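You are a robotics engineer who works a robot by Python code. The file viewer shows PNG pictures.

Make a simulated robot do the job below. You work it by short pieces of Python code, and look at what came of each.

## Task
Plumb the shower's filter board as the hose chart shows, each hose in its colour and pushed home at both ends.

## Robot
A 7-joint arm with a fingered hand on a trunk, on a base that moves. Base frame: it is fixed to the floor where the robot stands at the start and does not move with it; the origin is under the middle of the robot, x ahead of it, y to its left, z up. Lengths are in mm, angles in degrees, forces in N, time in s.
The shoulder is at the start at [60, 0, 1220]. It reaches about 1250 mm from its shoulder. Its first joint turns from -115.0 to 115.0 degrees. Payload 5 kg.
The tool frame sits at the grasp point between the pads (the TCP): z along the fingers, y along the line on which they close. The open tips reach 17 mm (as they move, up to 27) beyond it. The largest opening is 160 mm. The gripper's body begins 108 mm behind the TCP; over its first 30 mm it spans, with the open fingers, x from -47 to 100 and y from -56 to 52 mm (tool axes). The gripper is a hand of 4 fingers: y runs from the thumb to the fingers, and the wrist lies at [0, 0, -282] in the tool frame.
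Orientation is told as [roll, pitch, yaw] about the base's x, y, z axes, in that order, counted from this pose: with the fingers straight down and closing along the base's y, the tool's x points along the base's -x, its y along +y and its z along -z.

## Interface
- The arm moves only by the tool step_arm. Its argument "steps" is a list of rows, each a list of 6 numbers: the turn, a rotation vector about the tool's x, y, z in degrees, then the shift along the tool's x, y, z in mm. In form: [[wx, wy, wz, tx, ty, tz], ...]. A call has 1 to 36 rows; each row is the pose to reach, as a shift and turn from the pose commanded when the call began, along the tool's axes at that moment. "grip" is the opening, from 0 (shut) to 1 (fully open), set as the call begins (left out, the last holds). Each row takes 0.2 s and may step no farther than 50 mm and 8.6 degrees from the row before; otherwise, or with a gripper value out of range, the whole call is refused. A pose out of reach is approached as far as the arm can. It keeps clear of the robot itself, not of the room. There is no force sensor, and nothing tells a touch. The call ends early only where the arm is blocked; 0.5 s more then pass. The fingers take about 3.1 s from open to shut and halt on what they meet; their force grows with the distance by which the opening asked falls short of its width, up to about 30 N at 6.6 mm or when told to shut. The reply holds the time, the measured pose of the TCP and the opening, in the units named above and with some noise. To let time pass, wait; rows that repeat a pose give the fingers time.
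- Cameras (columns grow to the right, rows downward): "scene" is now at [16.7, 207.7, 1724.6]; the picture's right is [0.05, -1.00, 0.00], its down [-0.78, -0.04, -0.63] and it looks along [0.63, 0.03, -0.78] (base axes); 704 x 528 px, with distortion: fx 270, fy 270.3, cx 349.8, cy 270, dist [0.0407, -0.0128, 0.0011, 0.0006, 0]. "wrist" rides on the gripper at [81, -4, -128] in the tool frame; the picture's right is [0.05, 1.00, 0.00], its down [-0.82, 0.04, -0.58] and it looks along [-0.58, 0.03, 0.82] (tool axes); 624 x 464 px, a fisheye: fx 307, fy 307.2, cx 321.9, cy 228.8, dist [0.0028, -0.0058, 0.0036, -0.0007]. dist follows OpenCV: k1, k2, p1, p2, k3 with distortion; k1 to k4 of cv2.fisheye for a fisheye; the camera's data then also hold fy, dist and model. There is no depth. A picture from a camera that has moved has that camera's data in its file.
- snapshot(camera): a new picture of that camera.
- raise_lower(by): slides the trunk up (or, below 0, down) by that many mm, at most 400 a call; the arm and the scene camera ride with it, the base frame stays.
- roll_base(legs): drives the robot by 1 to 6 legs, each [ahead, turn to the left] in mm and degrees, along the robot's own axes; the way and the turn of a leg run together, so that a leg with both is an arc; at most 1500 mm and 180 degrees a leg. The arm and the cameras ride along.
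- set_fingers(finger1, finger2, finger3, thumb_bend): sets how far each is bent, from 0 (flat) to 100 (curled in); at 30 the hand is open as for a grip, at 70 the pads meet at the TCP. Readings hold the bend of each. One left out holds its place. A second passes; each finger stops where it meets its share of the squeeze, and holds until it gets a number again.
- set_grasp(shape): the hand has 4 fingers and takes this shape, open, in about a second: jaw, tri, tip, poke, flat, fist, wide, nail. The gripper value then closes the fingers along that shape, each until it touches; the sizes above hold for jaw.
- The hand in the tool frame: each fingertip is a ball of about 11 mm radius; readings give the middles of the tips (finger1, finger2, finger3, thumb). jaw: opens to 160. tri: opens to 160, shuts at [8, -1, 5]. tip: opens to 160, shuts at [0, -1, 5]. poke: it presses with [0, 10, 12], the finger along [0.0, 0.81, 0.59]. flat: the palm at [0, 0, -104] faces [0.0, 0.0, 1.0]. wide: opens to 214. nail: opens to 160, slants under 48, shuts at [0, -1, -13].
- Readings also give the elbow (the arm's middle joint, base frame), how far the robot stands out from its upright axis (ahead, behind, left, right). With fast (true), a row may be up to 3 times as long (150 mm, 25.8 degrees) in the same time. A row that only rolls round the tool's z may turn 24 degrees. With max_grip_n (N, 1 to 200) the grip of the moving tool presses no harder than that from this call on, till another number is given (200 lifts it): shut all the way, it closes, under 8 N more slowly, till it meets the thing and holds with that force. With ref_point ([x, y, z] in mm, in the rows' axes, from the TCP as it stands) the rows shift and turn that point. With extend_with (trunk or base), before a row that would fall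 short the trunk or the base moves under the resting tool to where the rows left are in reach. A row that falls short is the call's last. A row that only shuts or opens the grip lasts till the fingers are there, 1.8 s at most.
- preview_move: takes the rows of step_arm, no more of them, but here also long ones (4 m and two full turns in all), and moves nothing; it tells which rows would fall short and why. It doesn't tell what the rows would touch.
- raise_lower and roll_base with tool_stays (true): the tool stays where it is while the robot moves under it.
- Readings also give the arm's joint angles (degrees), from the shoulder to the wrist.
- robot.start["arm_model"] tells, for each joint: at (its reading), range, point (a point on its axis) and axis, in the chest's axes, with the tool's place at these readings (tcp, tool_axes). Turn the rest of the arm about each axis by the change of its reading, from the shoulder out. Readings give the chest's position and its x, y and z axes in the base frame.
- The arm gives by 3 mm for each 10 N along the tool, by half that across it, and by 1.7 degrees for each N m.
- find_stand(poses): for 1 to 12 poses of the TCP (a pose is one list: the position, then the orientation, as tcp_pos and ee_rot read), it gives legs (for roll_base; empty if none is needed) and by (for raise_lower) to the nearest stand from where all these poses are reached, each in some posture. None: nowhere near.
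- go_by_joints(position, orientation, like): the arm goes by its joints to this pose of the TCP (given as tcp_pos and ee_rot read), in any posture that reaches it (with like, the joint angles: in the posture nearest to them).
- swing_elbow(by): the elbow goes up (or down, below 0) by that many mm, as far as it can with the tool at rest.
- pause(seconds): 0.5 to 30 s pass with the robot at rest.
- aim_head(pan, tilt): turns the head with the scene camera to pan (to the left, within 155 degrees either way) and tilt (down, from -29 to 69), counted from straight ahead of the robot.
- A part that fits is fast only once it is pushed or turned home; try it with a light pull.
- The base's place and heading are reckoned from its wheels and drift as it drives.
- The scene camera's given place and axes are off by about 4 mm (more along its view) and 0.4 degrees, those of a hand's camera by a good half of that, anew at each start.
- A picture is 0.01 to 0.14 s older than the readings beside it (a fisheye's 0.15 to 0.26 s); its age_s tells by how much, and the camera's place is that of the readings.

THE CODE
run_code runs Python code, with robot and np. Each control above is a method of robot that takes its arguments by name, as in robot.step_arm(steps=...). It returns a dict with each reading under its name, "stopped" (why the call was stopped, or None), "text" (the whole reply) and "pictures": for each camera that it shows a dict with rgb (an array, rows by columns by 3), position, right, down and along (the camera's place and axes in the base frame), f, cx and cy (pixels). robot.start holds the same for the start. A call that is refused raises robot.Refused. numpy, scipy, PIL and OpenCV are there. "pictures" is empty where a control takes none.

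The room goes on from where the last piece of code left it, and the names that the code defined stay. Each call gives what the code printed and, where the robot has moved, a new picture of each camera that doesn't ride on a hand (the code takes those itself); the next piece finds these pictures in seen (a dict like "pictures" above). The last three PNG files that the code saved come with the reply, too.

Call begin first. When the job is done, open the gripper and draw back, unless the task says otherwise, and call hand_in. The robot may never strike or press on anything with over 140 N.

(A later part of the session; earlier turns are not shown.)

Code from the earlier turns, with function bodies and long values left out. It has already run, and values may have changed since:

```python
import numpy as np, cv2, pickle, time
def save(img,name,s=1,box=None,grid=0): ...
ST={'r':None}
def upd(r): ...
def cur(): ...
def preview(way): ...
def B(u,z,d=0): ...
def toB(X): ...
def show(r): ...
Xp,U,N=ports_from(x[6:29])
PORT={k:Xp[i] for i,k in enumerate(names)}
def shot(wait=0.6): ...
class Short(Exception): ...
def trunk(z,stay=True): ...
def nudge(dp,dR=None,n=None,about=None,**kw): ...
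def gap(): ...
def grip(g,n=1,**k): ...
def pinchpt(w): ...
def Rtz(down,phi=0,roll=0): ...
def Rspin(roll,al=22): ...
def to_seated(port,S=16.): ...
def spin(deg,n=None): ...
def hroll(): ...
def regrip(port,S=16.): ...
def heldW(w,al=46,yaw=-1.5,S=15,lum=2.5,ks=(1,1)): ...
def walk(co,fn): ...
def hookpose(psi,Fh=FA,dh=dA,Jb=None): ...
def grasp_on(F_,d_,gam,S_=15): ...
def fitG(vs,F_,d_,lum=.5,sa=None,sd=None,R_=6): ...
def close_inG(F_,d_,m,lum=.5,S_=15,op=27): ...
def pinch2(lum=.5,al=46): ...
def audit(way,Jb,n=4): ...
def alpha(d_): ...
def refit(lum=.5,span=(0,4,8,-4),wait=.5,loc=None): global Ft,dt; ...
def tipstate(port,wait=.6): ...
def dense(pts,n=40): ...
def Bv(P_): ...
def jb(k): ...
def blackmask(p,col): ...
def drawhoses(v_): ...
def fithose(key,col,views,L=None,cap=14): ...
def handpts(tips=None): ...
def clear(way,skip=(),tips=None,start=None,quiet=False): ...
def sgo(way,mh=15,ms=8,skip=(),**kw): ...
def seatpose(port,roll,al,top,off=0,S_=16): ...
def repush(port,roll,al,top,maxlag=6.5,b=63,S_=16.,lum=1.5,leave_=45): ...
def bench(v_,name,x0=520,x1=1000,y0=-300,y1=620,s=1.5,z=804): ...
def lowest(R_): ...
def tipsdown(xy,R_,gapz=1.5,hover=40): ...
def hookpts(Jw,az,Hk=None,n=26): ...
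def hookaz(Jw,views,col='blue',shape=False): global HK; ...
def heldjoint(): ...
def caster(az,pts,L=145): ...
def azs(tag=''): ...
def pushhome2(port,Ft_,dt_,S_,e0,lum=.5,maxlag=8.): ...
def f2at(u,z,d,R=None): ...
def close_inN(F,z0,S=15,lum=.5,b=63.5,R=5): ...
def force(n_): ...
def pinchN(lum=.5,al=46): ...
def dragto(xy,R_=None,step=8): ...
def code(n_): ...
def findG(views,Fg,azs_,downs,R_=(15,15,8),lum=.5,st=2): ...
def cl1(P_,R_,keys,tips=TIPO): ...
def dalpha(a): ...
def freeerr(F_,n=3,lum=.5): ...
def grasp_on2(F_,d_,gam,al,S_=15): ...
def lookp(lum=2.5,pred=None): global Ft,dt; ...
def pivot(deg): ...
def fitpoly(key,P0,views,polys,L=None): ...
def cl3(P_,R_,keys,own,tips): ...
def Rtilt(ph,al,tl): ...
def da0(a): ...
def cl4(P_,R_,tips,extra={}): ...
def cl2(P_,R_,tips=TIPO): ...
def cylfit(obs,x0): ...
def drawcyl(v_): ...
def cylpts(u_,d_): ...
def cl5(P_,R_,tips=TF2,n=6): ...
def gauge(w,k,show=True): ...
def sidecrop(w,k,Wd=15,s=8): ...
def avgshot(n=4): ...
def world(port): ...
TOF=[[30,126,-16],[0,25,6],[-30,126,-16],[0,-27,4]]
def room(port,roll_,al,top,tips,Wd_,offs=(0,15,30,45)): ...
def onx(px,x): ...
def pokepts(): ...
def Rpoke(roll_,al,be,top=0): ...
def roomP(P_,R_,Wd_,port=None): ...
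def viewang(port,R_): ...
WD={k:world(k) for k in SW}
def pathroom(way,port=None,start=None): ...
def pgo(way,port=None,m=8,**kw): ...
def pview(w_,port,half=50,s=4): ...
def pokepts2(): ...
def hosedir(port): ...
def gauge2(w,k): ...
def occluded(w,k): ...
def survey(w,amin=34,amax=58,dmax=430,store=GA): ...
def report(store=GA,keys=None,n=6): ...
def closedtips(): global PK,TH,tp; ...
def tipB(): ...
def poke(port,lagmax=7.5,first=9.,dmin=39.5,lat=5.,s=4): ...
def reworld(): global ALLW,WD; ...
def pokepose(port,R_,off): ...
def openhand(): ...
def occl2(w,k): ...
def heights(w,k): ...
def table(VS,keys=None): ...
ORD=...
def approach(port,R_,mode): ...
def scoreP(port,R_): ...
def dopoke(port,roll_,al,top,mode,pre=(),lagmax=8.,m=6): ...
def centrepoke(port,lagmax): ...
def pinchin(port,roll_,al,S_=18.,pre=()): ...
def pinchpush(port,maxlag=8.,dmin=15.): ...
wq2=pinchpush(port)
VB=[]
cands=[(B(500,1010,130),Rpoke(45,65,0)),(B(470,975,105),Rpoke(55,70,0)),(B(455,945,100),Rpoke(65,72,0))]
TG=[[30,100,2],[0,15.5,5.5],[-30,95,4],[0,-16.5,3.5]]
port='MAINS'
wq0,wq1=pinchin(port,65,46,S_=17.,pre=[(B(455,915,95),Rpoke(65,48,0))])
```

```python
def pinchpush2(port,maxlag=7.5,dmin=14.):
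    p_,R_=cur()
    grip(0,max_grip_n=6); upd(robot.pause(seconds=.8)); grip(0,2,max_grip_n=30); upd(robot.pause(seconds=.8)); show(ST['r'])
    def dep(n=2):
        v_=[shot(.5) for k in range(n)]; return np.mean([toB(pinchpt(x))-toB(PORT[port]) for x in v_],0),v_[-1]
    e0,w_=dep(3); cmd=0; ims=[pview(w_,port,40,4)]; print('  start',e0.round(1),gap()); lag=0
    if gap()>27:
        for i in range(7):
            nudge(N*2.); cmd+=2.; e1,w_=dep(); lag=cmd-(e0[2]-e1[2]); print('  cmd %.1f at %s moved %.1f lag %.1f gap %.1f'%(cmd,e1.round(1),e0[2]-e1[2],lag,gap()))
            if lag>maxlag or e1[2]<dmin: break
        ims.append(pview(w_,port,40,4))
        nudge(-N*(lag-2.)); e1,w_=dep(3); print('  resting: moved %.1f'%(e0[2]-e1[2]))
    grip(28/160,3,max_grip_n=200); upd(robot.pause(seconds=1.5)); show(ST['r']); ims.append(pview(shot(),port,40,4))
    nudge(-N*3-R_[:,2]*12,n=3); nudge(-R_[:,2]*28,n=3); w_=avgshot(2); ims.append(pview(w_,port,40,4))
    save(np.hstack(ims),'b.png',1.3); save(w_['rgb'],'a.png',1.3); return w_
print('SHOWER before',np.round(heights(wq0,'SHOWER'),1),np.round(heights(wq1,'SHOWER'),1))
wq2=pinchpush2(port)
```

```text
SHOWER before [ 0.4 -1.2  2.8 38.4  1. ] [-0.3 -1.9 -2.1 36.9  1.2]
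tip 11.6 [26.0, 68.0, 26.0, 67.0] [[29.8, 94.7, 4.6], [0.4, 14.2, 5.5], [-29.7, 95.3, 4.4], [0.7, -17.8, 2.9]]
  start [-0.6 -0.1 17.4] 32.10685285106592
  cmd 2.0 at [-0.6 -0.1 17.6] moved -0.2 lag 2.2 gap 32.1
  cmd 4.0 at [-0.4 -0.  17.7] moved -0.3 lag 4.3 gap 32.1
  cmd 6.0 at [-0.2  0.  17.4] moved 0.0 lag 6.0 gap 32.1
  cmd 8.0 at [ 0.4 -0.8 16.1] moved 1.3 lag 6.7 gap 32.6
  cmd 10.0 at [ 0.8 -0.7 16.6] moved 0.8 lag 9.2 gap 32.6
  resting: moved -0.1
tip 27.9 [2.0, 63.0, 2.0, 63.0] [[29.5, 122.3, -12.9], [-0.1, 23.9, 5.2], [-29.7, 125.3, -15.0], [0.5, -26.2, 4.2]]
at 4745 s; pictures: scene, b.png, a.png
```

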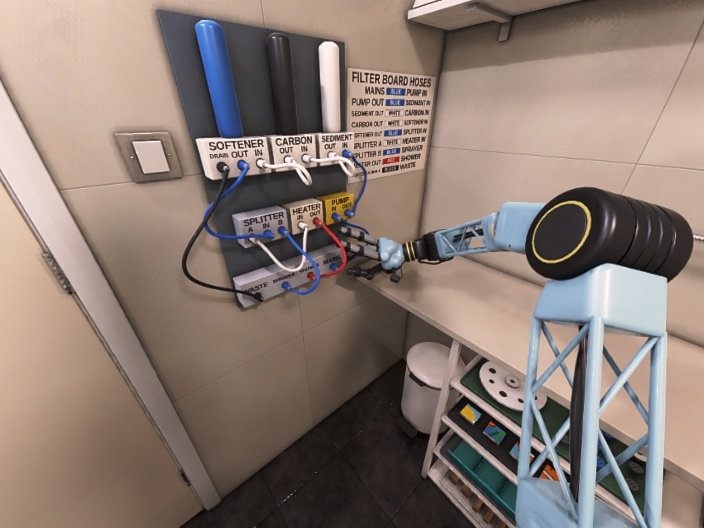

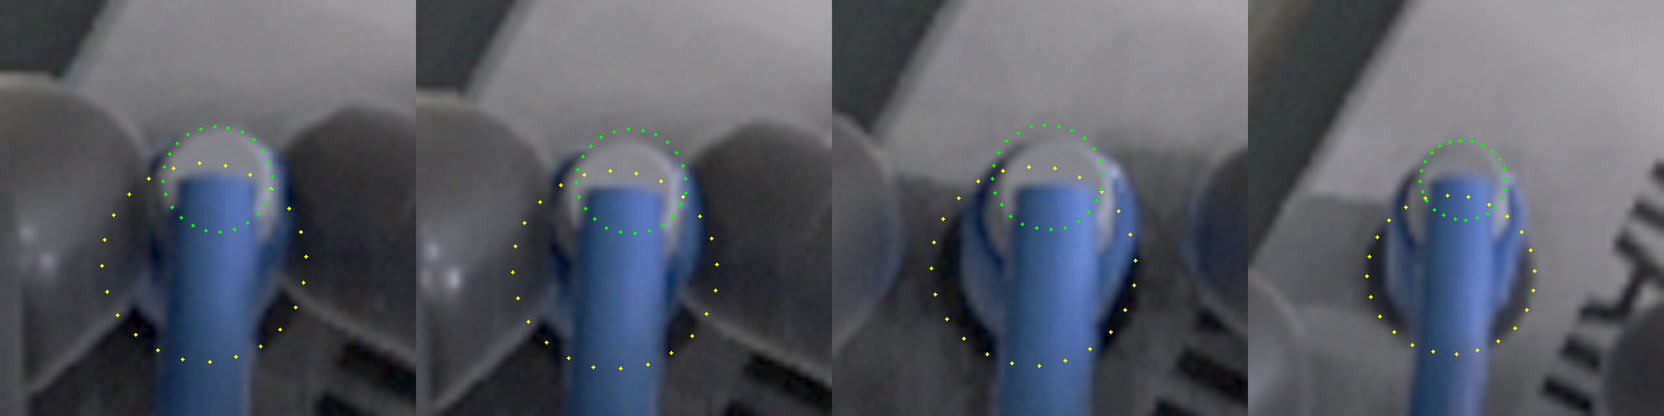

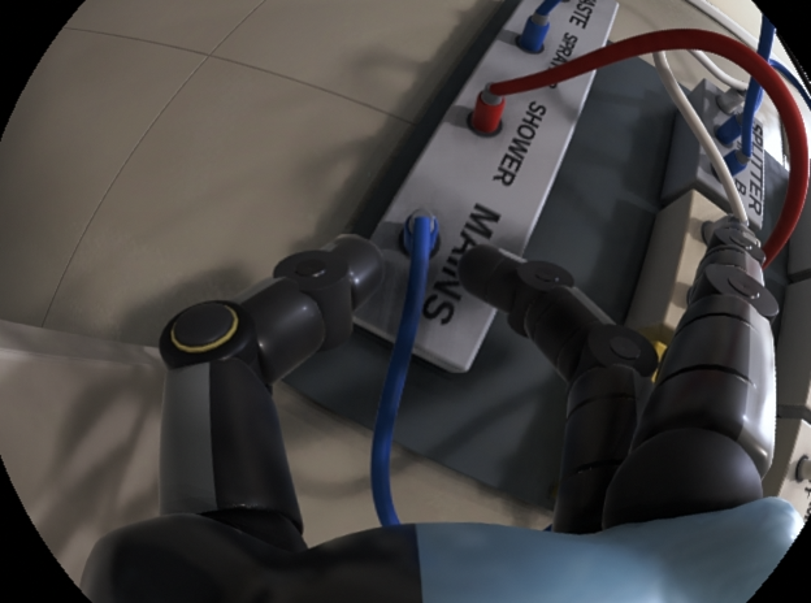

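```python
port='SHOWER'
print(room(port,87,46,0,TOF,WD[port]),room(port,87,46,0,TG,WD[port],offs=(0,)))
wq0,wq1=pinchin(port,87,46,S_=17.,pre=[(B(450,912,95),Rpoke(65,48,0)),(B(410,890,88),Rpoke(84,46,0)),(B(365,884,70),Rpoke(87,46,0))]); print(ST['r']['joint angles'])
```

```text
((np.float64(8.5), 'f2', 'red'), (np.float64(8.9), 'f2', 'bot')) ((np.float64(8.9), 'f2', 'red'), (np.float64(14.8), 'f2', 'bot'))
  leg 0 (9, 'f1', 'red', [374.0, 1006.0, 96.0]) (36, 'f3', 'mid', [407.0, 1023.0, 48.0])
  leg 1 (18, 'f1', 'red', [386.0, 1010.0, 118.0]) (49, 'palm', 'bench', [517.0, 901.0, 192.0])
  leg 2 (-7, 'f1', 'red', [355.0, 1007.0, 104.0]) (40, 'palm', 'bench', [509.0, 892.0, 209.0])
  leg 3 (1, 'f1', 'red', [348.0, 999.0, 100.0]) (31, 'f3', 'mid', [369.0, 1009.0, 37.0])
  leg 0 (9, 'f1', 'red', [374.0, 1006.0, 96.0]) (36, 'f3', 'mid', [407.0, 1023.0, 48.0])
  leg 1 (18, 'f1', 'red', [386.0, 1010.0, 118.0]) (49, 'palm', 'bench', [517.0, 901.0, 192.0])
  leg 2 (-7, 'f1', 'red', [355.0, 1007.0, 104.0]) (40, 'palm', 'bench', [509.0, 892.0, 209.0])
  leg 3 (1, 'f1', 'red', [348.0, 999.0, 100.0]) (31, 'f3', 'mid', [369.0, 1009.0, 37.0])
Traceback (most recent call last):
  File "code536", line 3, in <module>
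    wq0,wq1=pinchin(port,87,46,S_=17.,pre=[(B(450,912,95),Rpoke(65,48,0)),(B(410,890,88),Rpoke(84,46,0)),(B(365,884,70),Rpoke(87,46,0))]); print(ST['r']['joint angles'])
            ~~~~~~~^^^^^^^^^^^^^^^^^^^^^^^^^^^^^^^^^^^^^^^^^^^^^^^^^^^^^^^^^^^^^^^^^^^^^^^^^^^^^^^^^^^^^^^^^^^^^^^^^^^^^^^^^^^^^^^^^^^^^^
  File "code529", line 5, in pinchin
    sgo(way,mh=6,skip=(port,),step=12,ang=5)
    ~~~^^^^^^^^^^^^^^^^^^^^^^^^^^^^^^^^^^^^^
  File "code290", line 50, in sgo
    if c_[0]<mh or c_[1]<ms: clear(way,skip); raise Short('too close')
                                              ^^^^^^^^^^^^^^^^^^^^^^^^
Short: too close
at 4745 s; pictures: scene
```

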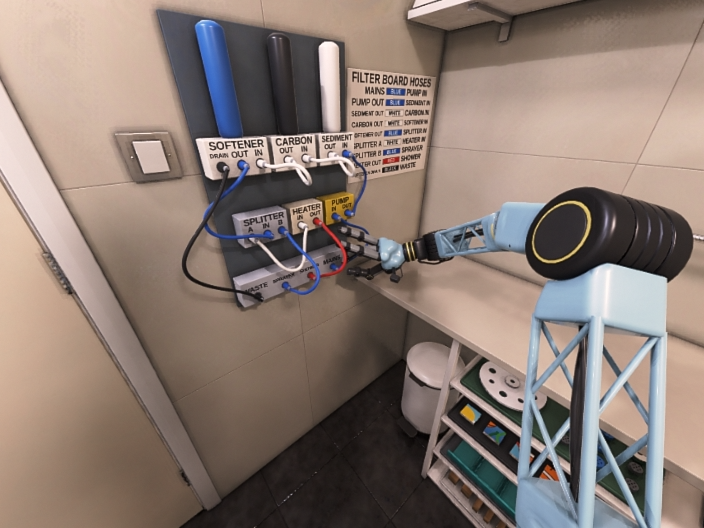

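```python
for zz,dd_ in ((866,60),(860,62),(856,66)):
    pre=[(B(445,905,75),Rpoke(70,47,0)),(B(410,zz+4,dd_+8),Rpoke(85,46,0)),(B(372,zz,dd_),Rpoke(87,46,0)),(B(348,zz+8,dd_-10),Rpoke(87,46,0))]
    print(zz,dd_); clear(pre+[seatpose(port,87,46,0,off=40,S_=17.)],skip=(port,))
```

```text
866 60
  leg 0 (6, 'f3', 'blueM', [424.0, 1030.0, 58.0]) (35, 'f3', 'mid', [410.0, 1024.0, 46.0])
  leg 1 (8, 'f3', 'blueM', [431.0, 1027.0, 62.0]) (27, 'palm', 'bench', [517.0, 879.0, 172.0])
  leg 2 (16, 'f1', 'red', [363.0, 988.0, 92.0]) (21, 'palm', 'bench', [509.0, 873.0, 192.0])
  leg 3 (13, 'f2', 'red', [343.0, 898.0, 46.0]) (24, 'palm', 'bench', [508.0, 876.0, 196.0])
  leg 4 (11, 'f2', 'red', [339.0, 905.0, 45.0]) (31, 'f3', 'mid', [369.0, 1009.0, 37.0])
860 62
  leg 0 (6, 'f3', 'blueM', [424.0, 1030.0, 58.0]) (35, 'f3', 'mid', [410.0, 1024.0, 46.0])
  leg 1 (8, 'f3', 'blueM', [431.0, 1027.0, 63.0]) (21, 'palm', 'bench', [517.0, 873.0, 174.0])
  leg 2 (17, 'f2', 'blueM', [395.0, 887.0, 64.0]) (15, 'palm', 'bench', [509.0, 867.0, 194.0])
  leg 3 (12, 'f2', 'red', [343.0, 892.0, 48.0]) (19, 'palm', 'bench', [508.0, 870.0, 198.0])
  leg 4 (11, 'f2', 'red', [339.0, 905.0, 45.0]) (31, 'f3', 'mid', [369.0, 1009.0, 37.0])
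856 66
  leg 0 (6, 'f3', 'blueM', [424.0, 1030.0, 58.0]) (35, 'f3', 'mid', [410.0, 1024.0, 46.0])
  leg 1 (9, 'f3', 'blueM', [431.0, 1026.0, 63.0]) (17, 'palm', 'bench', [517.0, 869.0, 178.0])
  leg 2 (21, 'f1', 'red', [363.0, 978.0, 98.0]) (11, 'palm', 'bench', [509.0, 863.0, 198.0])
  leg 3 (13, 'f2', 'red', [343.0, 888.0, 52.0]) (15, 'palm', 'bench', [508.0, 866.0, 202.0])
  leg 4 (10, 'f2', 'red', [341.0, 897.0, 48.0]) (30, 'palm', 'bench', [512.0, 882.0, 213.0])
at 4745 s; pictures: none, as the robot has not moved
```

```python
preS=[(B(443,902,75),Rpoke(70,47,0)),(B(410,874,70),Rpoke(85,46,0)),(B(372,870,60),Rpoke(87,46,0)),(B(348,876,50),Rpoke(87,46,0))]
def pinchin(port,roll_,al,S_=18.,pre=(),mh=6):
    p_,R_=seatpose(port,roll_,al,0,off=40,S_=S_); way=list(pre)+[(p_,R_)]
    clear(way,skip=(port,)); pv=preview(way+[(seatpose(port,roll_,al,0,off=0,S_=S_-10)[0],R_)])[:200]
    if not pv.startswith('every'): print(pv); raise Short('reach')
    sgo(way,mh=mh,skip=(port,),step=8,ang=4)
    tgt=PORT[port]-N*(S_+1); w0_=avgshot(2); nudge(tgt-pinchpt(w0_)-R_[:,2]*12,n=3)
    for i in range(4):
        v_=[shot(.5) for k in range(2)]; w_=v_[-1]; e_=tgt-np.mean([pinchpt(x) for x in v_],0); print('  err',np.array([e_@U,e_[2],-e_@N]))
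        if np.linalg.norm(e_)<1.1: break
        nudge(e_*(1 if np.linalg.norm(e_)>2.5 else .7),n=2 if np.linalg.norm(e_)>5 else None)
    save(np.hstack([pview(w0_,port,45,5),pview(w_,port,45,5)]),'b.png'); save(w_['rgb'],'a.png',1.3); return w0_,w_
wq0,wq1=pinchin(port,87,46,S_=17.,pre=preS,mh=5); print(ST['r']['joint angles'])
```

```text
leg 0 (7, 'f3', 'blueM', [421.0, 1027.0, 56.0]) (37, 'f3', 'mid', [412.0, 1024.0, 48.0])
  leg 1 (9, 'f3', 'blueM', [430.0, 1025.0, 63.0]) (31, 'palm', 'bench', [517.0, 883.0, 174.0])
  leg 2 (13, 'f1', 'red', [354.0, 992.0, 90.0]) (25, 'palm', 'bench', [509.0, 877.0, 192.0])
  leg 3 (13, 'f2', 'red', [343.0, 900.0, 46.0]) (28, 'palm', 'bench', [508.0, 880.0, 196.0])
  leg 4 (11, 'f2', 'red', [339.0, 905.0, 45.0]) (31, 'f3', 'mid', [369.0, 1009.0, 37.0])
  err [-8.77 -0.1  -9.66]
  err [ 0.03 -1.32 -0.18]
  err [-1.34  0.95  0.28]
  err [1.66 0.08 0.64]
[21.3, 37.0, 33.2, 101.1, 81.8, 67.9, -135.3]
at 4761 s; pictures: scene, b.png, a.png
```

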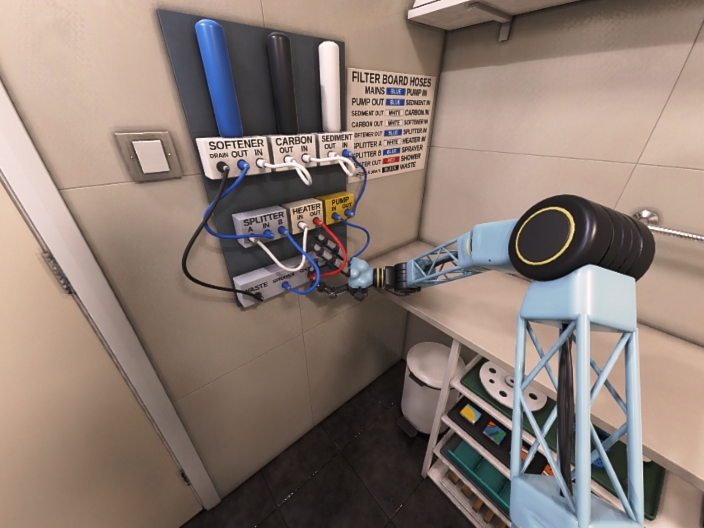

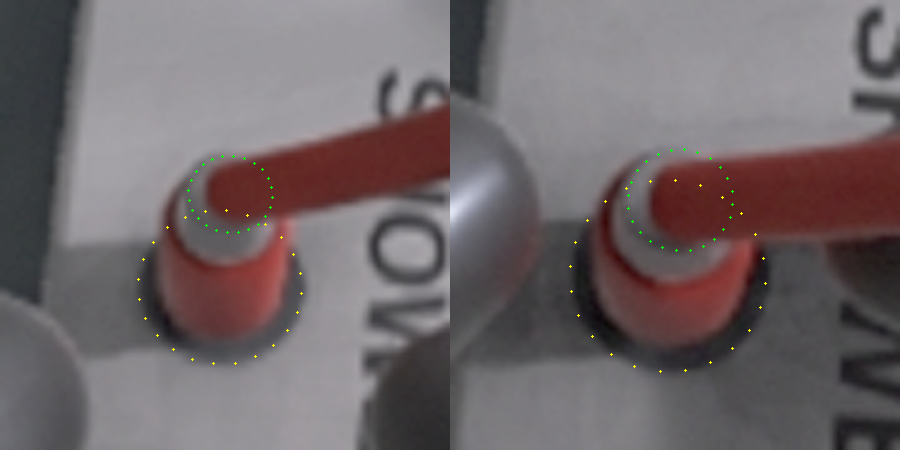

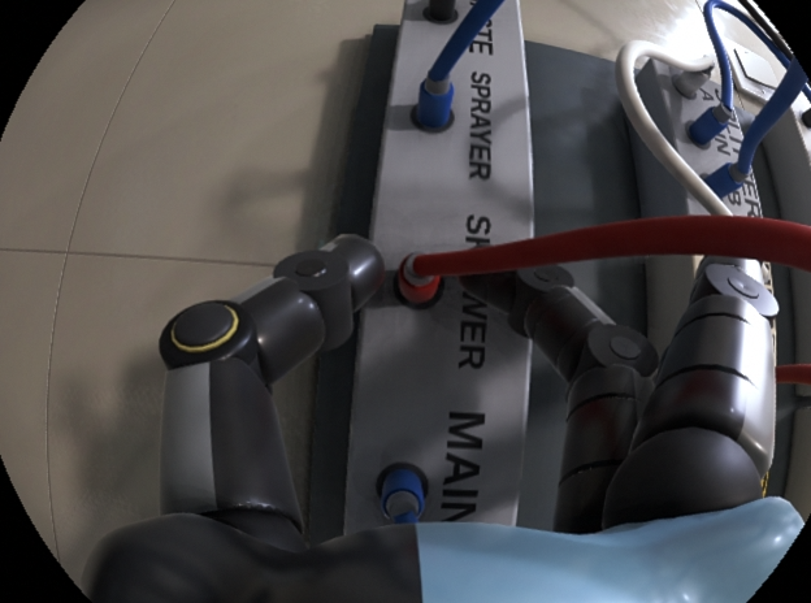

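```python
e_=PORT[port]-N*18-np.mean([pinchpt(shot(.5)) for k in range(3)],0); print(e_@U,e_[2],-e_@N)
if np.linalg.norm(e_)>1.2: nudge(e_*.6)
wq2=pinchpush2(port)
sgo(preS[::-1][:3]+[(B(450,905,100),Rpoke(75,50,0)),(B(480,960,150),Rpoke(60,55,0))],mh=5,skip=(port,),step=10,ang=4)
```

```text
0.050117081059569975 0.3427215318464505 -0.25847147158687206
tip 11.1 [27.0, 68.0, 27.0, 67.0] [[30.5, 94.6, 4.2], [0.0, 16.2, 6.1], [-30.0, 95.6, 3.8], [0.0, -15.6, 3.0]]
  start [-0.3 -0.7 18.2] 31.950743340335602
  cmd 2.0 at [ 0.  -0.  17.9] moved 0.3 lag 1.7 gap 32.0
  cmd 4.0 at [-0.2 -0.2 17.6] moved 0.6 lag 3.4 gap 32.0
  cmd 6.0 at [-0.2 -0.5 17. ] moved 1.2 lag 4.8 gap 32.0
  cmd 8.0 at [-0.3 -0.4 16.7] moved 1.5 lag 6.5 gap 32.0
  cmd 10.0 at [-0.3 -0.9 16.8] moved 1.4 lag 8.6 gap 32.0
  resting: moved 1.1
tip 27.1 [2.0, 63.0, 2.0, 63.0] [[29.7, 124.8, -15.0], [0.5, 23.9, 6.9], [-30.0, 123.6, -15.3], [0.1, -27.7, 3.6]]
at 4791 s; pictures: scene, b.png, a.png
```

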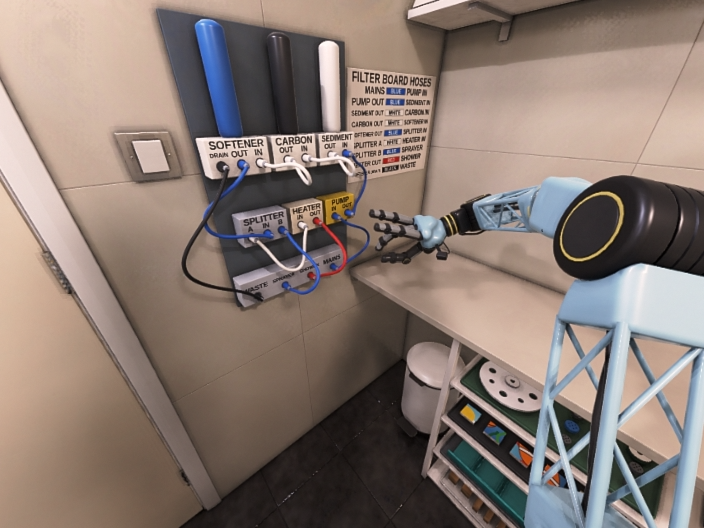

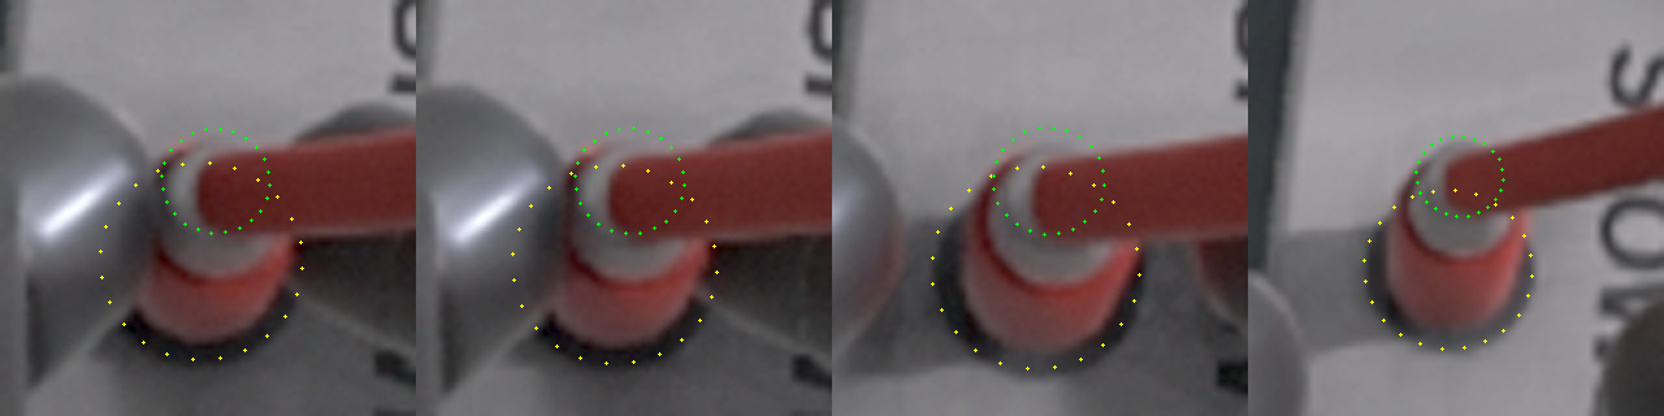

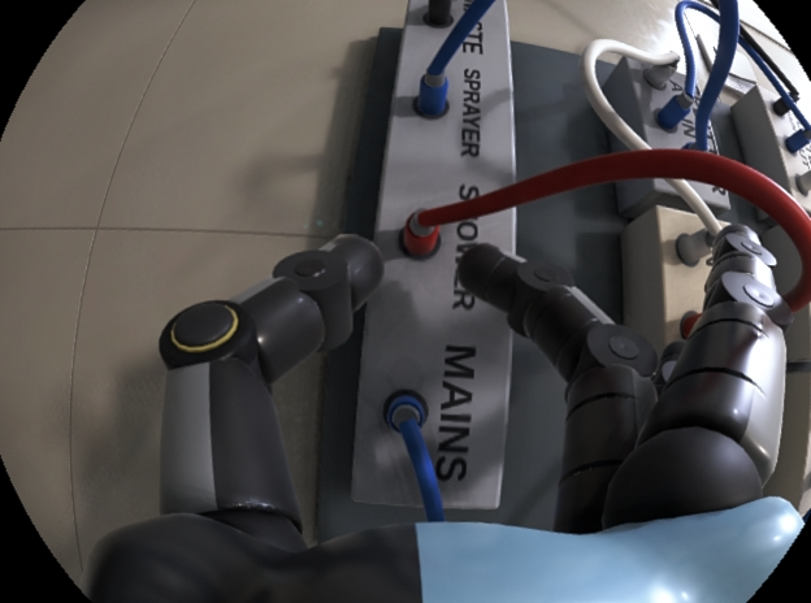

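```python
sgo([(B(510,1040,175),Rpoke(40,58,0))],mh=15,step=15)
trunk(960)
sgo([(B(520,1150,200),Rtz(62,10,0)),(B(520,1250,195),Rtz(65,5,0))],mh=20,step=15)
openhand()
def toppass(us):
    VS=[]
    for u_ in us:
        sgo([(B(u_,1278,66),Rtz(85,0,0))],step=12,mh=25,ms=15); VS.append(avgshot(2))
    return VS
sgo([(B(470,1290,130),Rtz(75,0,0))],mh=22,ms=15,step=15)
VT2=toppass((450,410,370,330,290,250,210,170,130,95))
RT2=table(VT2,ORD)
```

```text
t 4796.2 pos [ 542.4  384.7 1039.7] rot [ 44.8 -23.8  63.4] open 27.0 q [  25.    28.    18.3   89.1   42.9   74.2 -142.4] elbow [ 350.   -54.8 1379.6] chestz 960.3 stop None
fingers 224.1 [0.0, 5.0, 0.0, 6.0] [[29.8, 125.5, -17.1], [-0.6, 121.1, -11.4], [-29.6, 126.2, -16.0], [-0.6, -110.2, -6.4]]
DRAIN     n=5 ang 49  collar  0.5 ring -1.1 | collar-ring  1.6 (0.2)  front-ring  2.9 (1.7)
SOFT_OUT  n=6 ang 50  collar  0.3 ring -1.3 | collar-ring  1.4 (0.2)  front-ring -0.2 (0.2)
SOFT_IN   n=7 ang 51  collar -0.1 ring -0.8 | collar-ring  0.6 (0.4)  front-ring  0.0 (0.2)
CARB_OUT  n=7 ang 50  collar -0.4 ring -0.8 | collar-ring  0.2 (0.3)  front-ring -0.2 (0.1)
CARB_IN   n=7 ang 50  collar -0.1 ring -0.7 | collar-ring  0.6 (0.4)  front-ring  0.0 (0.1)
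SED_OUT   n=5 ang 50  collar  0.1 ring -0.2 | collar-ring -0.1 (0.2)  front-ring -0.2 (0.1)
SED_IN    n=3 ang 49  collar  1.2 ring -0.6 | collar-ring  1.8 (0.2)  front-ring  0.3 (0.2)
SPL_IN    n=7 ang 66  collar  0.9 ring -0.6 | collar-ring  1.6 (0.3)  front-ring  1.1 (0.4)
SPL_B     n=7 ang 67  collar  1.5 ring  0.2 | collar-ring  1.5 (1.3)  front-ring  1.7 (0.4)
HEAT_IN   n=6 ang 67  collar  0.5 ring -0.5 | collar-ring  1.1 (0.2)  front-ring  0.9 (0.3)
HEAT_OUT  n=5 ang 66  collar  2.7 ring -0.1 | collar-ring  2.7 (0.3)  front-ring  1.5 (0.2)
PUMP_IN   n=7 ang 67  collar  1.3 ring  0.1 | collar-ring  1.3 (0.1)  front-ring  1.7 (0.4)
PUMP_OUT  n=7 ang 69  collar  1.6 ring -0.0 | collar-ring  1.6 (0.1)  front-ring  1.9 (0.4)
WASTE     n=4 ang 73  collar  1.4 ring  0.1 | collar-ring  1.0 (0.6)  front-ring  2.4 (0.3)
SPRAYER   n=5 ang 73  collar  1.4 ring  0.1 | collar-ring  1.3 (0.5)  front-ring  1.8 (0.4)
SHOWER    n=4 ang 73  collar  1.8 ring  0.1 | collar-ring  1.4 (1.3)  front-ring  2.9 (0.7)
MAINS     n=5 ang 73  collar  1.9 ring  0.3 | collar-ring  1.7 (1.3)  front-ring  3.1 (0.4)
at 4837 s; pictures: scene
```

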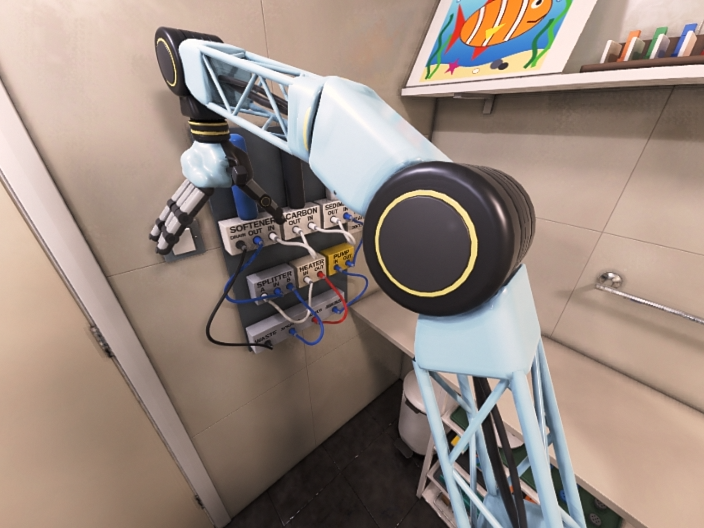

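```python
VA=[]
for q in ((110,1275,100),(160,1275,100),(210,1275,100)):
    sgo([(B(*q),Rtz(58,0,0))],step=15,mh=22,ms=15); VA.append(avgshot(2))
for w_ in VA:
    print([(k,)+tuple(np.round([x[0]-x[1],x[2]-x[1],x[3]],1).tolist()) for k in ('SPL_A','HEAT_IN') for x in [heights(w_,k)]])
save(np.hstack([sidecrop(w_,k,s=7) for k in ('SPL_A','HEAT_IN') for w_ in VA]),'a.png',1.2)
port='HEAT_OUT'
for roll_ in (42,46,50,55):
    for al in (40,44,48):
        a_=room(port,roll_,al,0,TOF,WD[port]); b_=room(port,roll_,al,0,TG,WD[port],offs=(0,)); print('  ',roll_,al,[(int(x[0]),)+x[1:] for x in a_+b_])
```

```text
[('SPL_A', -2.3, 0.6, 51.2), ('HEAT_IN', 0.7, 0.4, 55.5)]
[('SPL_A', -3.4, 0.3, 51.2), ('HEAT_IN', 0.3, 0.4, 53.7)]
[('SPL_A', -2.4, 0.3, 51.5), ('HEAT_IN', -2.6, 0.1, 52.0)]
   42 40 [(3, 'f3', 'w2'), (9, 'f2', 'mid'), (7, 'thumb', 'plug PUMP_IN'), (15, 'f2', 'mid')]
   42 44 [(0, 'f3', 'w2'), (9, 'f2', 'mid'), (5, 'thumb', 'plug PUMP_IN'), (15, 'f2', 'mid')]
   42 48 [(-2, 'f3', 'w2'), (8, 'f2', 'mid'), (2, 'thumb', 'plug PUMP_IN'), (14, 'f2', 'mid')]
   46 40 [(4, 'f3', 'w2'), (9, 'f2', 'mid'), (8, 'thumb', 'red'), (15, 'f2', 'mid')]
   46 44 [(1, 'f3', 'w2'), (9, 'f2', 'mid'), (6, 'thumb', 'plug PUMP_IN'), (15, 'f2', 'mid')]
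   46 48 [(0, 'f3', 'w2'), (8, 'f2', 'mid'), (3, 'thumb', 'plug PUMP_IN'), (14, 'f2', 'mid')]
   50 40 [(5, 'f3', 'w2'), (9, 'f2', 'mid'), (8, 'thumb', 'red'), (15, 'f2', 'mid')]
   50 44 [(3, 'f3', 'w2'), (9, 'f2', 'mid'), (8, 'thumb', 'plug PUMP_IN'), (15, 'f2', 'mid')]
   50 48 [(3, 'f3', 'w2'), (8, 'f2', 'mid'), (5, 'thumb', 'plug PUMP_IN'), (14, 'f2', 'mid')]
   55 40 [(6, 'f3', 'w2'), (9, 'f2', 'mid'), (8, 'thumb', 'red'), (15, 'f2', 'mid')]
   55 44 [(5, 'f3', 'w2'), (9, 'f2', 'mid'), (8, 'thumb', 'red'), (15, 'f2', 'mid')]
   55 48 [(5, 'f3', 'w2'), (8, 'f2', 'mid'), (8, 'thumb', 'plug PUMP_IN'), (14, 'f2', 'mid')]
at 4845 s; pictures: scene, a.png
```

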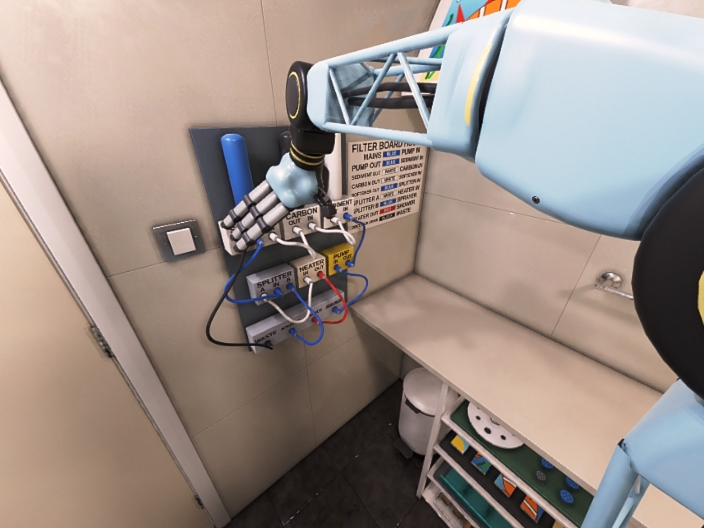

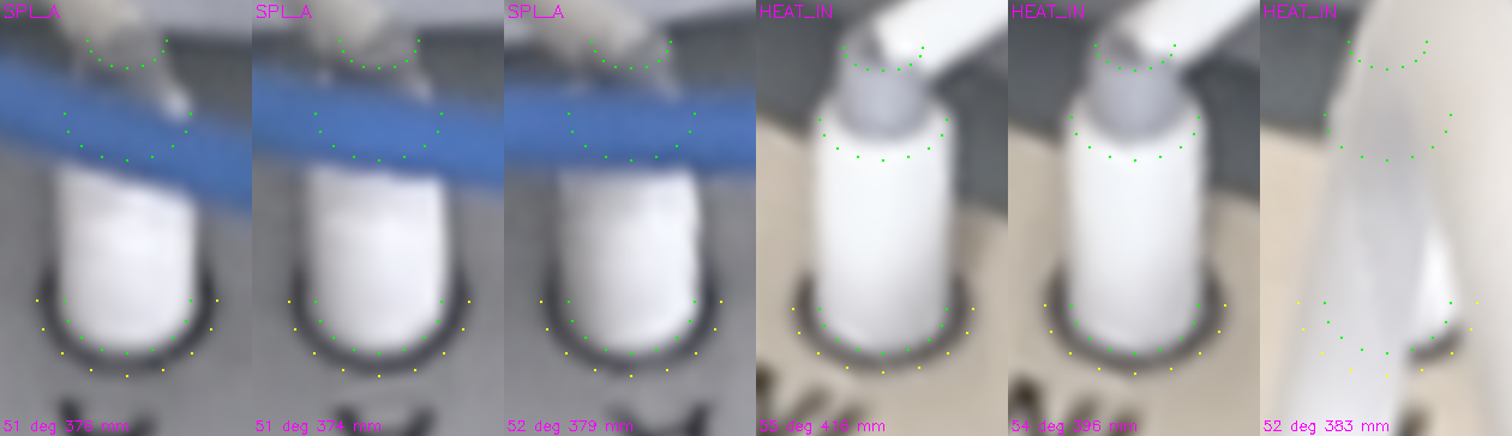

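```python
sgo([(B(400,1285,120),Rtz(60,0,0)),(B(520,1260,195),Rtz(65,5,0))],mh=20,step=18)
upd(robot.set_grasp(shape='tip')); grip(28/160,3,max_grip_n=200); upd(robot.pause(seconds=2.)); show(ST['r'])
sgo([(B(520,1120,200),Rtz(60,10,0)),(B(505,1060,170),Rpoke(40,55,0))],mh=20,step=15)
trunk(800)
for roll_ in (56,62,68):
    a_=room(port,roll_,44,0,TOF,WD[port]); b_=room(port,roll_,44,0,TG,WD[port],offs=(0,)); print('  ',roll_,[(int(x[0]),)+x[1:] for x in a_+b_])
    pre=[(B(460,1045,125),Rpoke(roll_,46,0)),(B(400,1050,80),Rpoke(roll_,44,0))]; clear(pre+[seatpose(port,roll_,44,0,off=40,S_=17.)],skip=(port,))
```

```text
tip 28.6 [3.0, 63.0, 2.0, 62.0] [[30.3, 121.6, -12.4], [0.2, 23.8, 6.0], [-31.0, 124.1, -14.5], [-0.5, -27.5, 3.8]]
t 4863.7 pos [ 536.7  388.2 1058.8] rot [ 45.7 -25.9  61.2] open 28.6 q [  19.5   21.6   10.8   75.6   47.2   87.1 -130.5] elbow [ 293.4  -55.8 1249.7] chestz 799.8 stop None
   56 [(5, 'f3', 'w2'), (9, 'f2', 'mid'), (8, 'thumb', 'red'), (15, 'f2', 'mid')]
  leg 0 (20, 'f3', 'w2', [417.0, 1166.0, 113.0]) (106, 'f3', 'top', [417.0, 1166.0, 113.0])
  leg 1 (8, 'f3', 'w2', [395.0, 1168.0, 96.0]) (62, 'f3', 'top', [357.0, 1171.0, 69.0])
  leg 2 (9, 'f3', 'w2', [390.0, 1170.0, 86.0]) (28, 'f3', 'top', [330.0, 1188.0, 38.0])
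   62 [(6, 'f3', 'w2'), (9, 'f2', 'mid'), (8, 'thumb', 'red'), (15, 'f2', 'mid')]
  leg 0 (28, 'f3', 'w2', [430.0, 1170.0, 113.0]) (105, 'f3', 'top', [430.0, 1170.0, 113.0])
  leg 1 (6, 'f3', 'w2', [393.0, 1173.0, 85.0]) (61, 'f3', 'top', [370.0, 1175.0, 69.0])
  leg 2 (11, 'f3', 'w2', [397.0, 1170.0, 79.0]) (27, 'f3', 'top', [344.0, 1189.0, 38.0])
   68 [(10, 'f3', 'w2'), (9, 'f2', 'mid'), (8, 'thumb', 'red'), (15, 'f2', 'mid')]
  leg 0 (35, 'f1', 'w2', [403.0, 1153.0, 155.0]) (104, 'f3', 'top', [443.0, 1172.0, 113.0])
  leg 1 (5, 'f3', 'w2', [398.0, 1176.0, 80.0]) (60, 'f3', 'top', [384.0, 1177.0, 69.0])
  leg 2 (11, 'f3', 'w2', [394.0, 1172.0, 74.0]) (28, 'f3', 'top', [359.0, 1189.0, 38.0])
at 4864 s; pictures: scene
```

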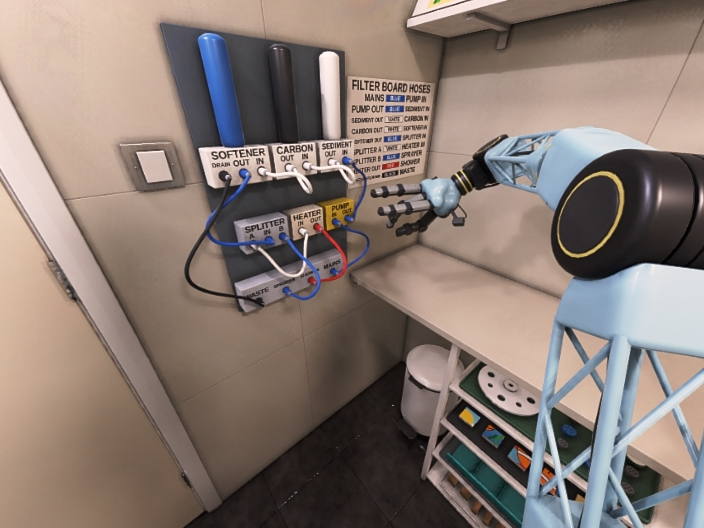

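```python
preH=[(B(460,1040,125),Rpoke(66,46,0)),(B(400,1040,78),Rpoke(66,44,0)),(B(378,1046,58),Rpoke(66,44,0))]
wq0,wq1=pinchin(port,66,44,S_=17.,pre=preH); print(ST['r']['joint angles'])
```

```text
leg 0 (35, 'f3', 'w2', [433.0, 1167.0, 129.0]) (105, 'f3', 'top', [439.0, 1166.0, 113.0])
  leg 1 (13, 'f3', 'w2', [401.0, 1166.0, 84.0]) (62, 'f2', 'mid', [386.0, 1060.0, 74.0])
  leg 2 (12, 'f2', 'red', [364.0, 1066.0, 54.0]) (42, 'f2', 'mid', [364.0, 1066.0, 54.0])
  leg 3 (14, 'f3', 'w2', [392.0, 1173.0, 67.0]) (27, 'f3', 'top', [354.0, 1189.0, 38.0])
  err [-7.32 -4.69 -8.86]
  err [-0.09  0.32  0.44]
[12.8, 22.9, 20.0, 88.1, 71.4, 69.4, -123.2]
at 4877 s; pictures: scene, b.png, a.png
```

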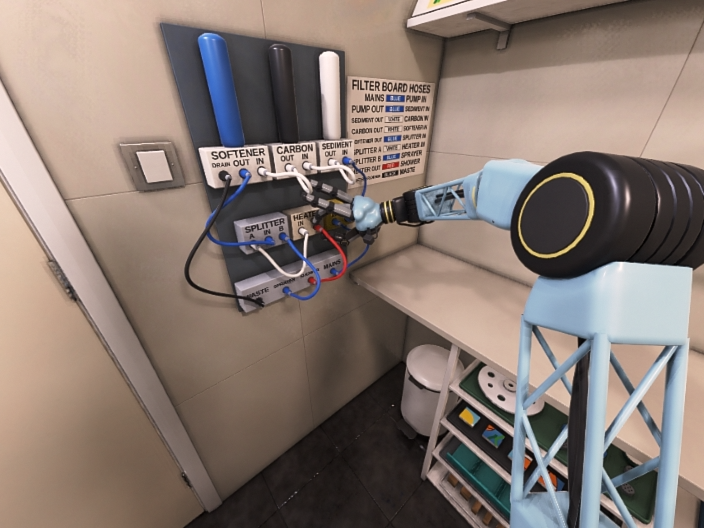

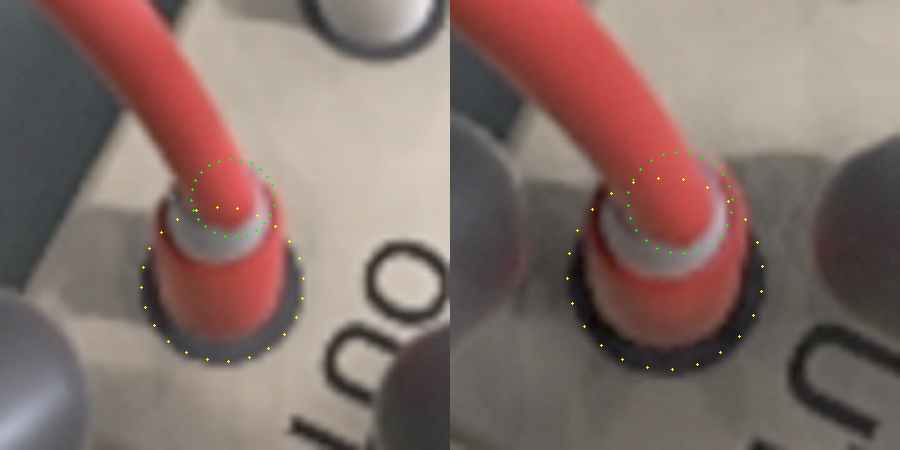

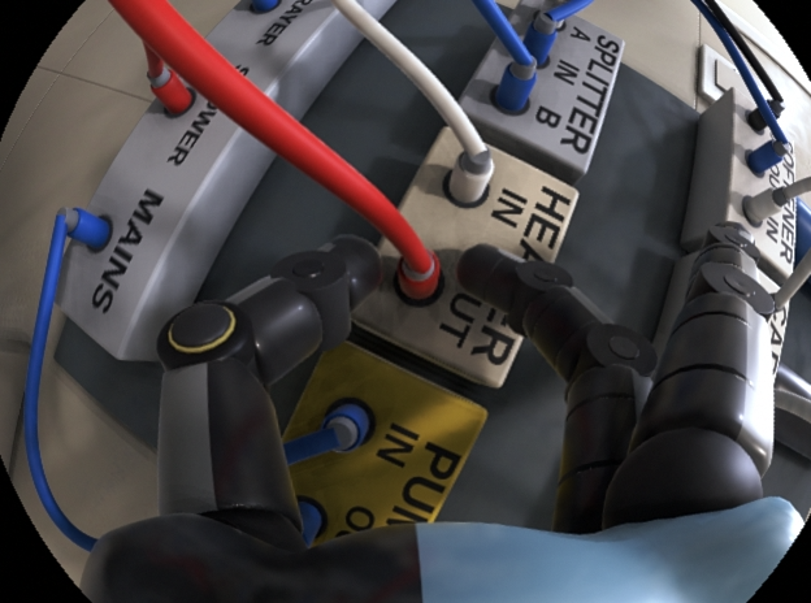

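```python
wq2=pinchpush2(port,maxlag=8.)
sgo(preH[::-1]+[(B(505,1060,170),Rpoke(40,55,0))],mh=5,skip=(port,),step=10,ang=4)
```

```text
tip 10.9 [26.0, 68.0, 27.0, 66.0] [[30.7, 96.8, 3.7], [-0.4, 13.5, 5.4], [-30.3, 93.5, 3.5], [0.1, -18.1, 3.1]]
  start [-0.5 -0.5 17.1] 31.68753698222694
  cmd 2.0 at [-1.1 -0.8 16.2] moved 1.0 lag 1.0 gap 31.7
  cmd 4.0 at [-1.1 -0.8 15.9] moved 1.3 lag 2.7 gap 31.7
  cmd 6.0 at [-0.3 -0.4 15.6] moved 1.6 lag 4.4 gap 31.7
  cmd 8.0 at [-0.  -0.4 14.5] moved 2.6 lag 5.4 gap 31.7
  cmd 10.0 at [ 0.1  0.4 14.6] moved 2.5 lag 7.5 gap 31.0
  cmd 12.0 at [ 0.   0.3 14.3] moved 2.9 lag 9.1 gap 32.5
  resting: moved 1.8
tip 29.0 [2.0, 63.0, 2.0, 62.0] [[30.0, 124.9, -14.8], [-0.3, 23.7, 6.5], [-29.4, 125.4, -15.3], [-0.3, -27.3, 3.7]]
at 4906 s; pictures: scene, b.png, a.png
```

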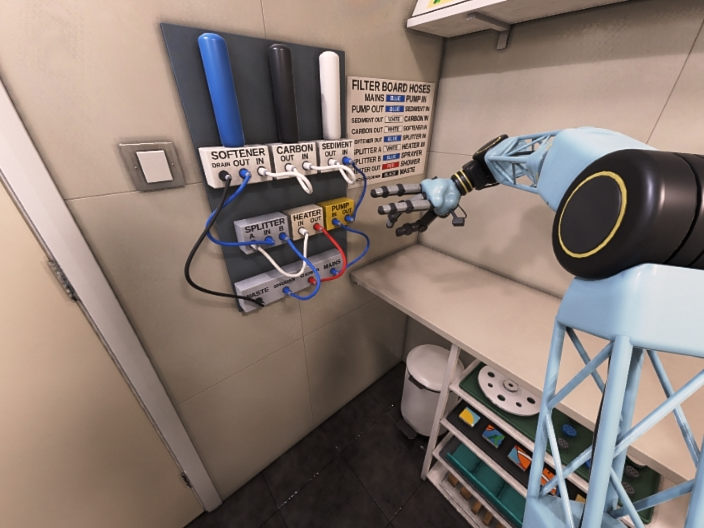

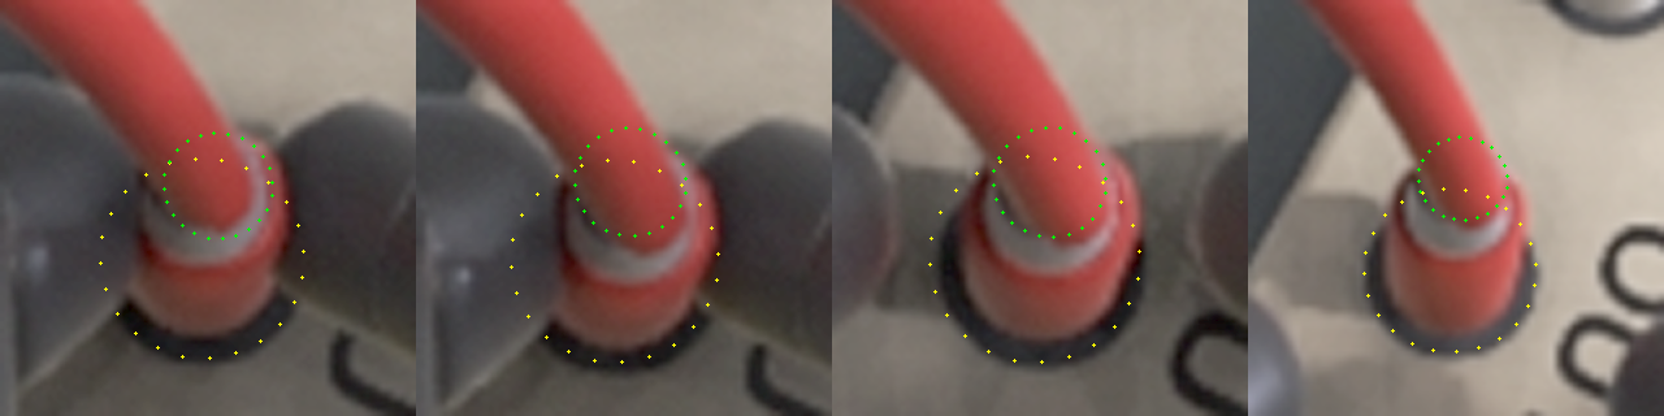

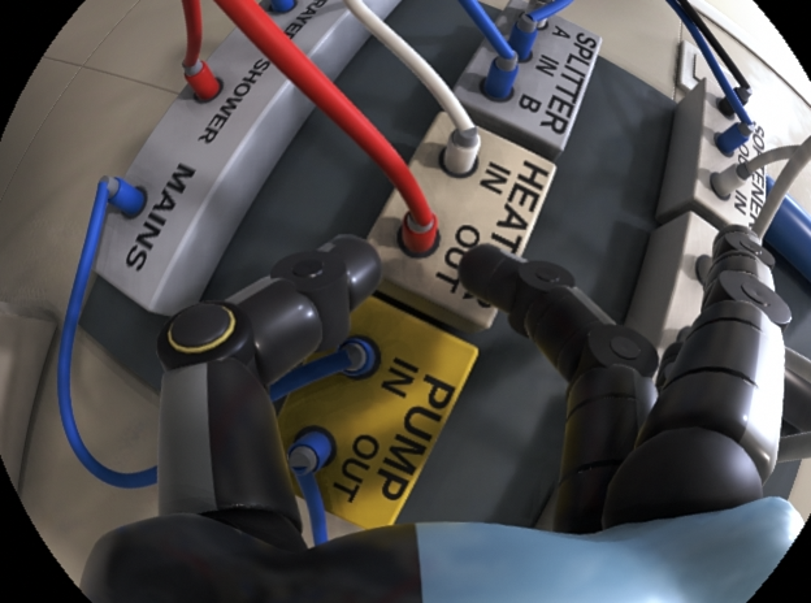

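```python
trunk(960)
sgo([(B(520,1150,200),Rtz(62,10,0)),(B(520,1250,195),Rtz(65,5,0))],mh=20,step=15)
openhand()
sgo([(B(470,1290,130),Rtz(75,0,0))],mh=22,ms=15,step=15)
VT3=toppass((450,420,390,360,330,300,270,240,200,160,125))
RT3=table(VT3,ORD)
def best(k):
    v=RT3[k]
    if not v: return sidecrop(VT3[-2],k,s=6)
    i=min(v,key=lambda x:np.linalg.norm(VT3[x[0]]['position']-PORT[k]))[0]; return sidecrop(VT3[i],k,s=6)
ims=[best(k) for k in ORD]; save(np.vstack([np.hstack(ims[:9]),np.hstack(ims[9:])]),'a.png',1.1)
```

```text
t 4909.0 pos [ 537.   387.9 1057.9] rot [ 45.4 -25.8  61.5] open 29.3 q [  19.9   25.3   10.9   90.3   48.3   74.9 -144.7] elbow [ 323.2  -44.1 1391.5] chestz 958.4 stop None
fingers 224.2 [0.0, 5.0, 0.0, 3.0] [[30.0, 126.1, -17.1], [-0.5, 119.8, -11.9], [-29.4, 125.4, -15.3], [-0.7, -110.9, -7.2]]
DRAIN     n=5 ang 51  collar  0.8 ring -0.6 | collar-ring  1.5 (0.2)  front-ring  2.4 (1.4)
SOFT_OUT  n=6 ang 50  collar  0.6 ring -0.6 | collar-ring  1.3 (0.2)  front-ring -0.2 (0.1)
SOFT_IN   n=8 ang 51  collar  0.3 ring -0.6 | collar-ring  0.9 (0.4)  front-ring  0.2 (0.2)
CARB_OUT  n=9 ang 51  collar -0.4 ring -0.7 | collar-ring  0.3 (0.4)  front-ring -0.2 (0.2)
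CARB_IN   n=9 ang 50  collar -0.2 ring -0.7 | collar-ring  0.2 (0.3)  front-ring -0.1 (0.1)
SED_OUT   n=6 ang 49  collar -0.4 ring -0.5 | collar-ring  0.2 (0.3)  front-ring -0.1 (0.2)
SED_IN    n=5 ang 50  collar  1.4 ring -0.5 | collar-ring  1.8 (0.2)  front-ring  0.2 (0.2)
SPL_IN    n=8 ang 66  collar  1.2 ring -0.4 | collar-ring  1.6 (0.2)  front-ring  1.3 (0.4)
SPL_B     n=7 ang 67  collar  1.2 ring -0.2 | collar-ring  1.4 (1.1)  front-ring  1.8 (0.3)
HEAT_IN   n=6 ang 66  collar -0.1 ring -0.9 | collar-ring  0.9 (1.4)  front-ring  0.9 (0.3)
HEAT_OUT  n=7 ang 66  collar  1.4 ring -0.2 | collar-ring  1.6 (0.4)  front-ring  1.2 (0.4)
PUMP_IN   n=7 ang 67  collar  1.4 ring -0.0 | collar-ring  1.4 (0.3)  front-ring  1.9 (0.5)
PUMP_OUT  n=8 ang 68  collar  1.2 ring -0.2 | collar-ring  1.5 (0.2)  front-ring  1.6 (0.4)
WASTE     n=3 ang 73  collar  1.1 ring  0.2 | collar-ring  0.8 (0.3)  front-ring  2.0 (0.4)
SPRAYER   n=5 ang 73  collar  1.0 ring -0.2 | collar-ring  1.0 (0.5)  front-ring  2.3 (0.3)
SHOWER    n=4 ang 73  collar  1.4 ring  0.2 | collar-ring  1.1 (0.4)  front-ring  2.4 (0.4)
MAINS     n=6 ang 73  collar  1.6 ring  0.3 | collar-ring  1.2 (1.3)  front-ring  2.3 (0.4)
at 4951 s; pictures: scene, a.png
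```

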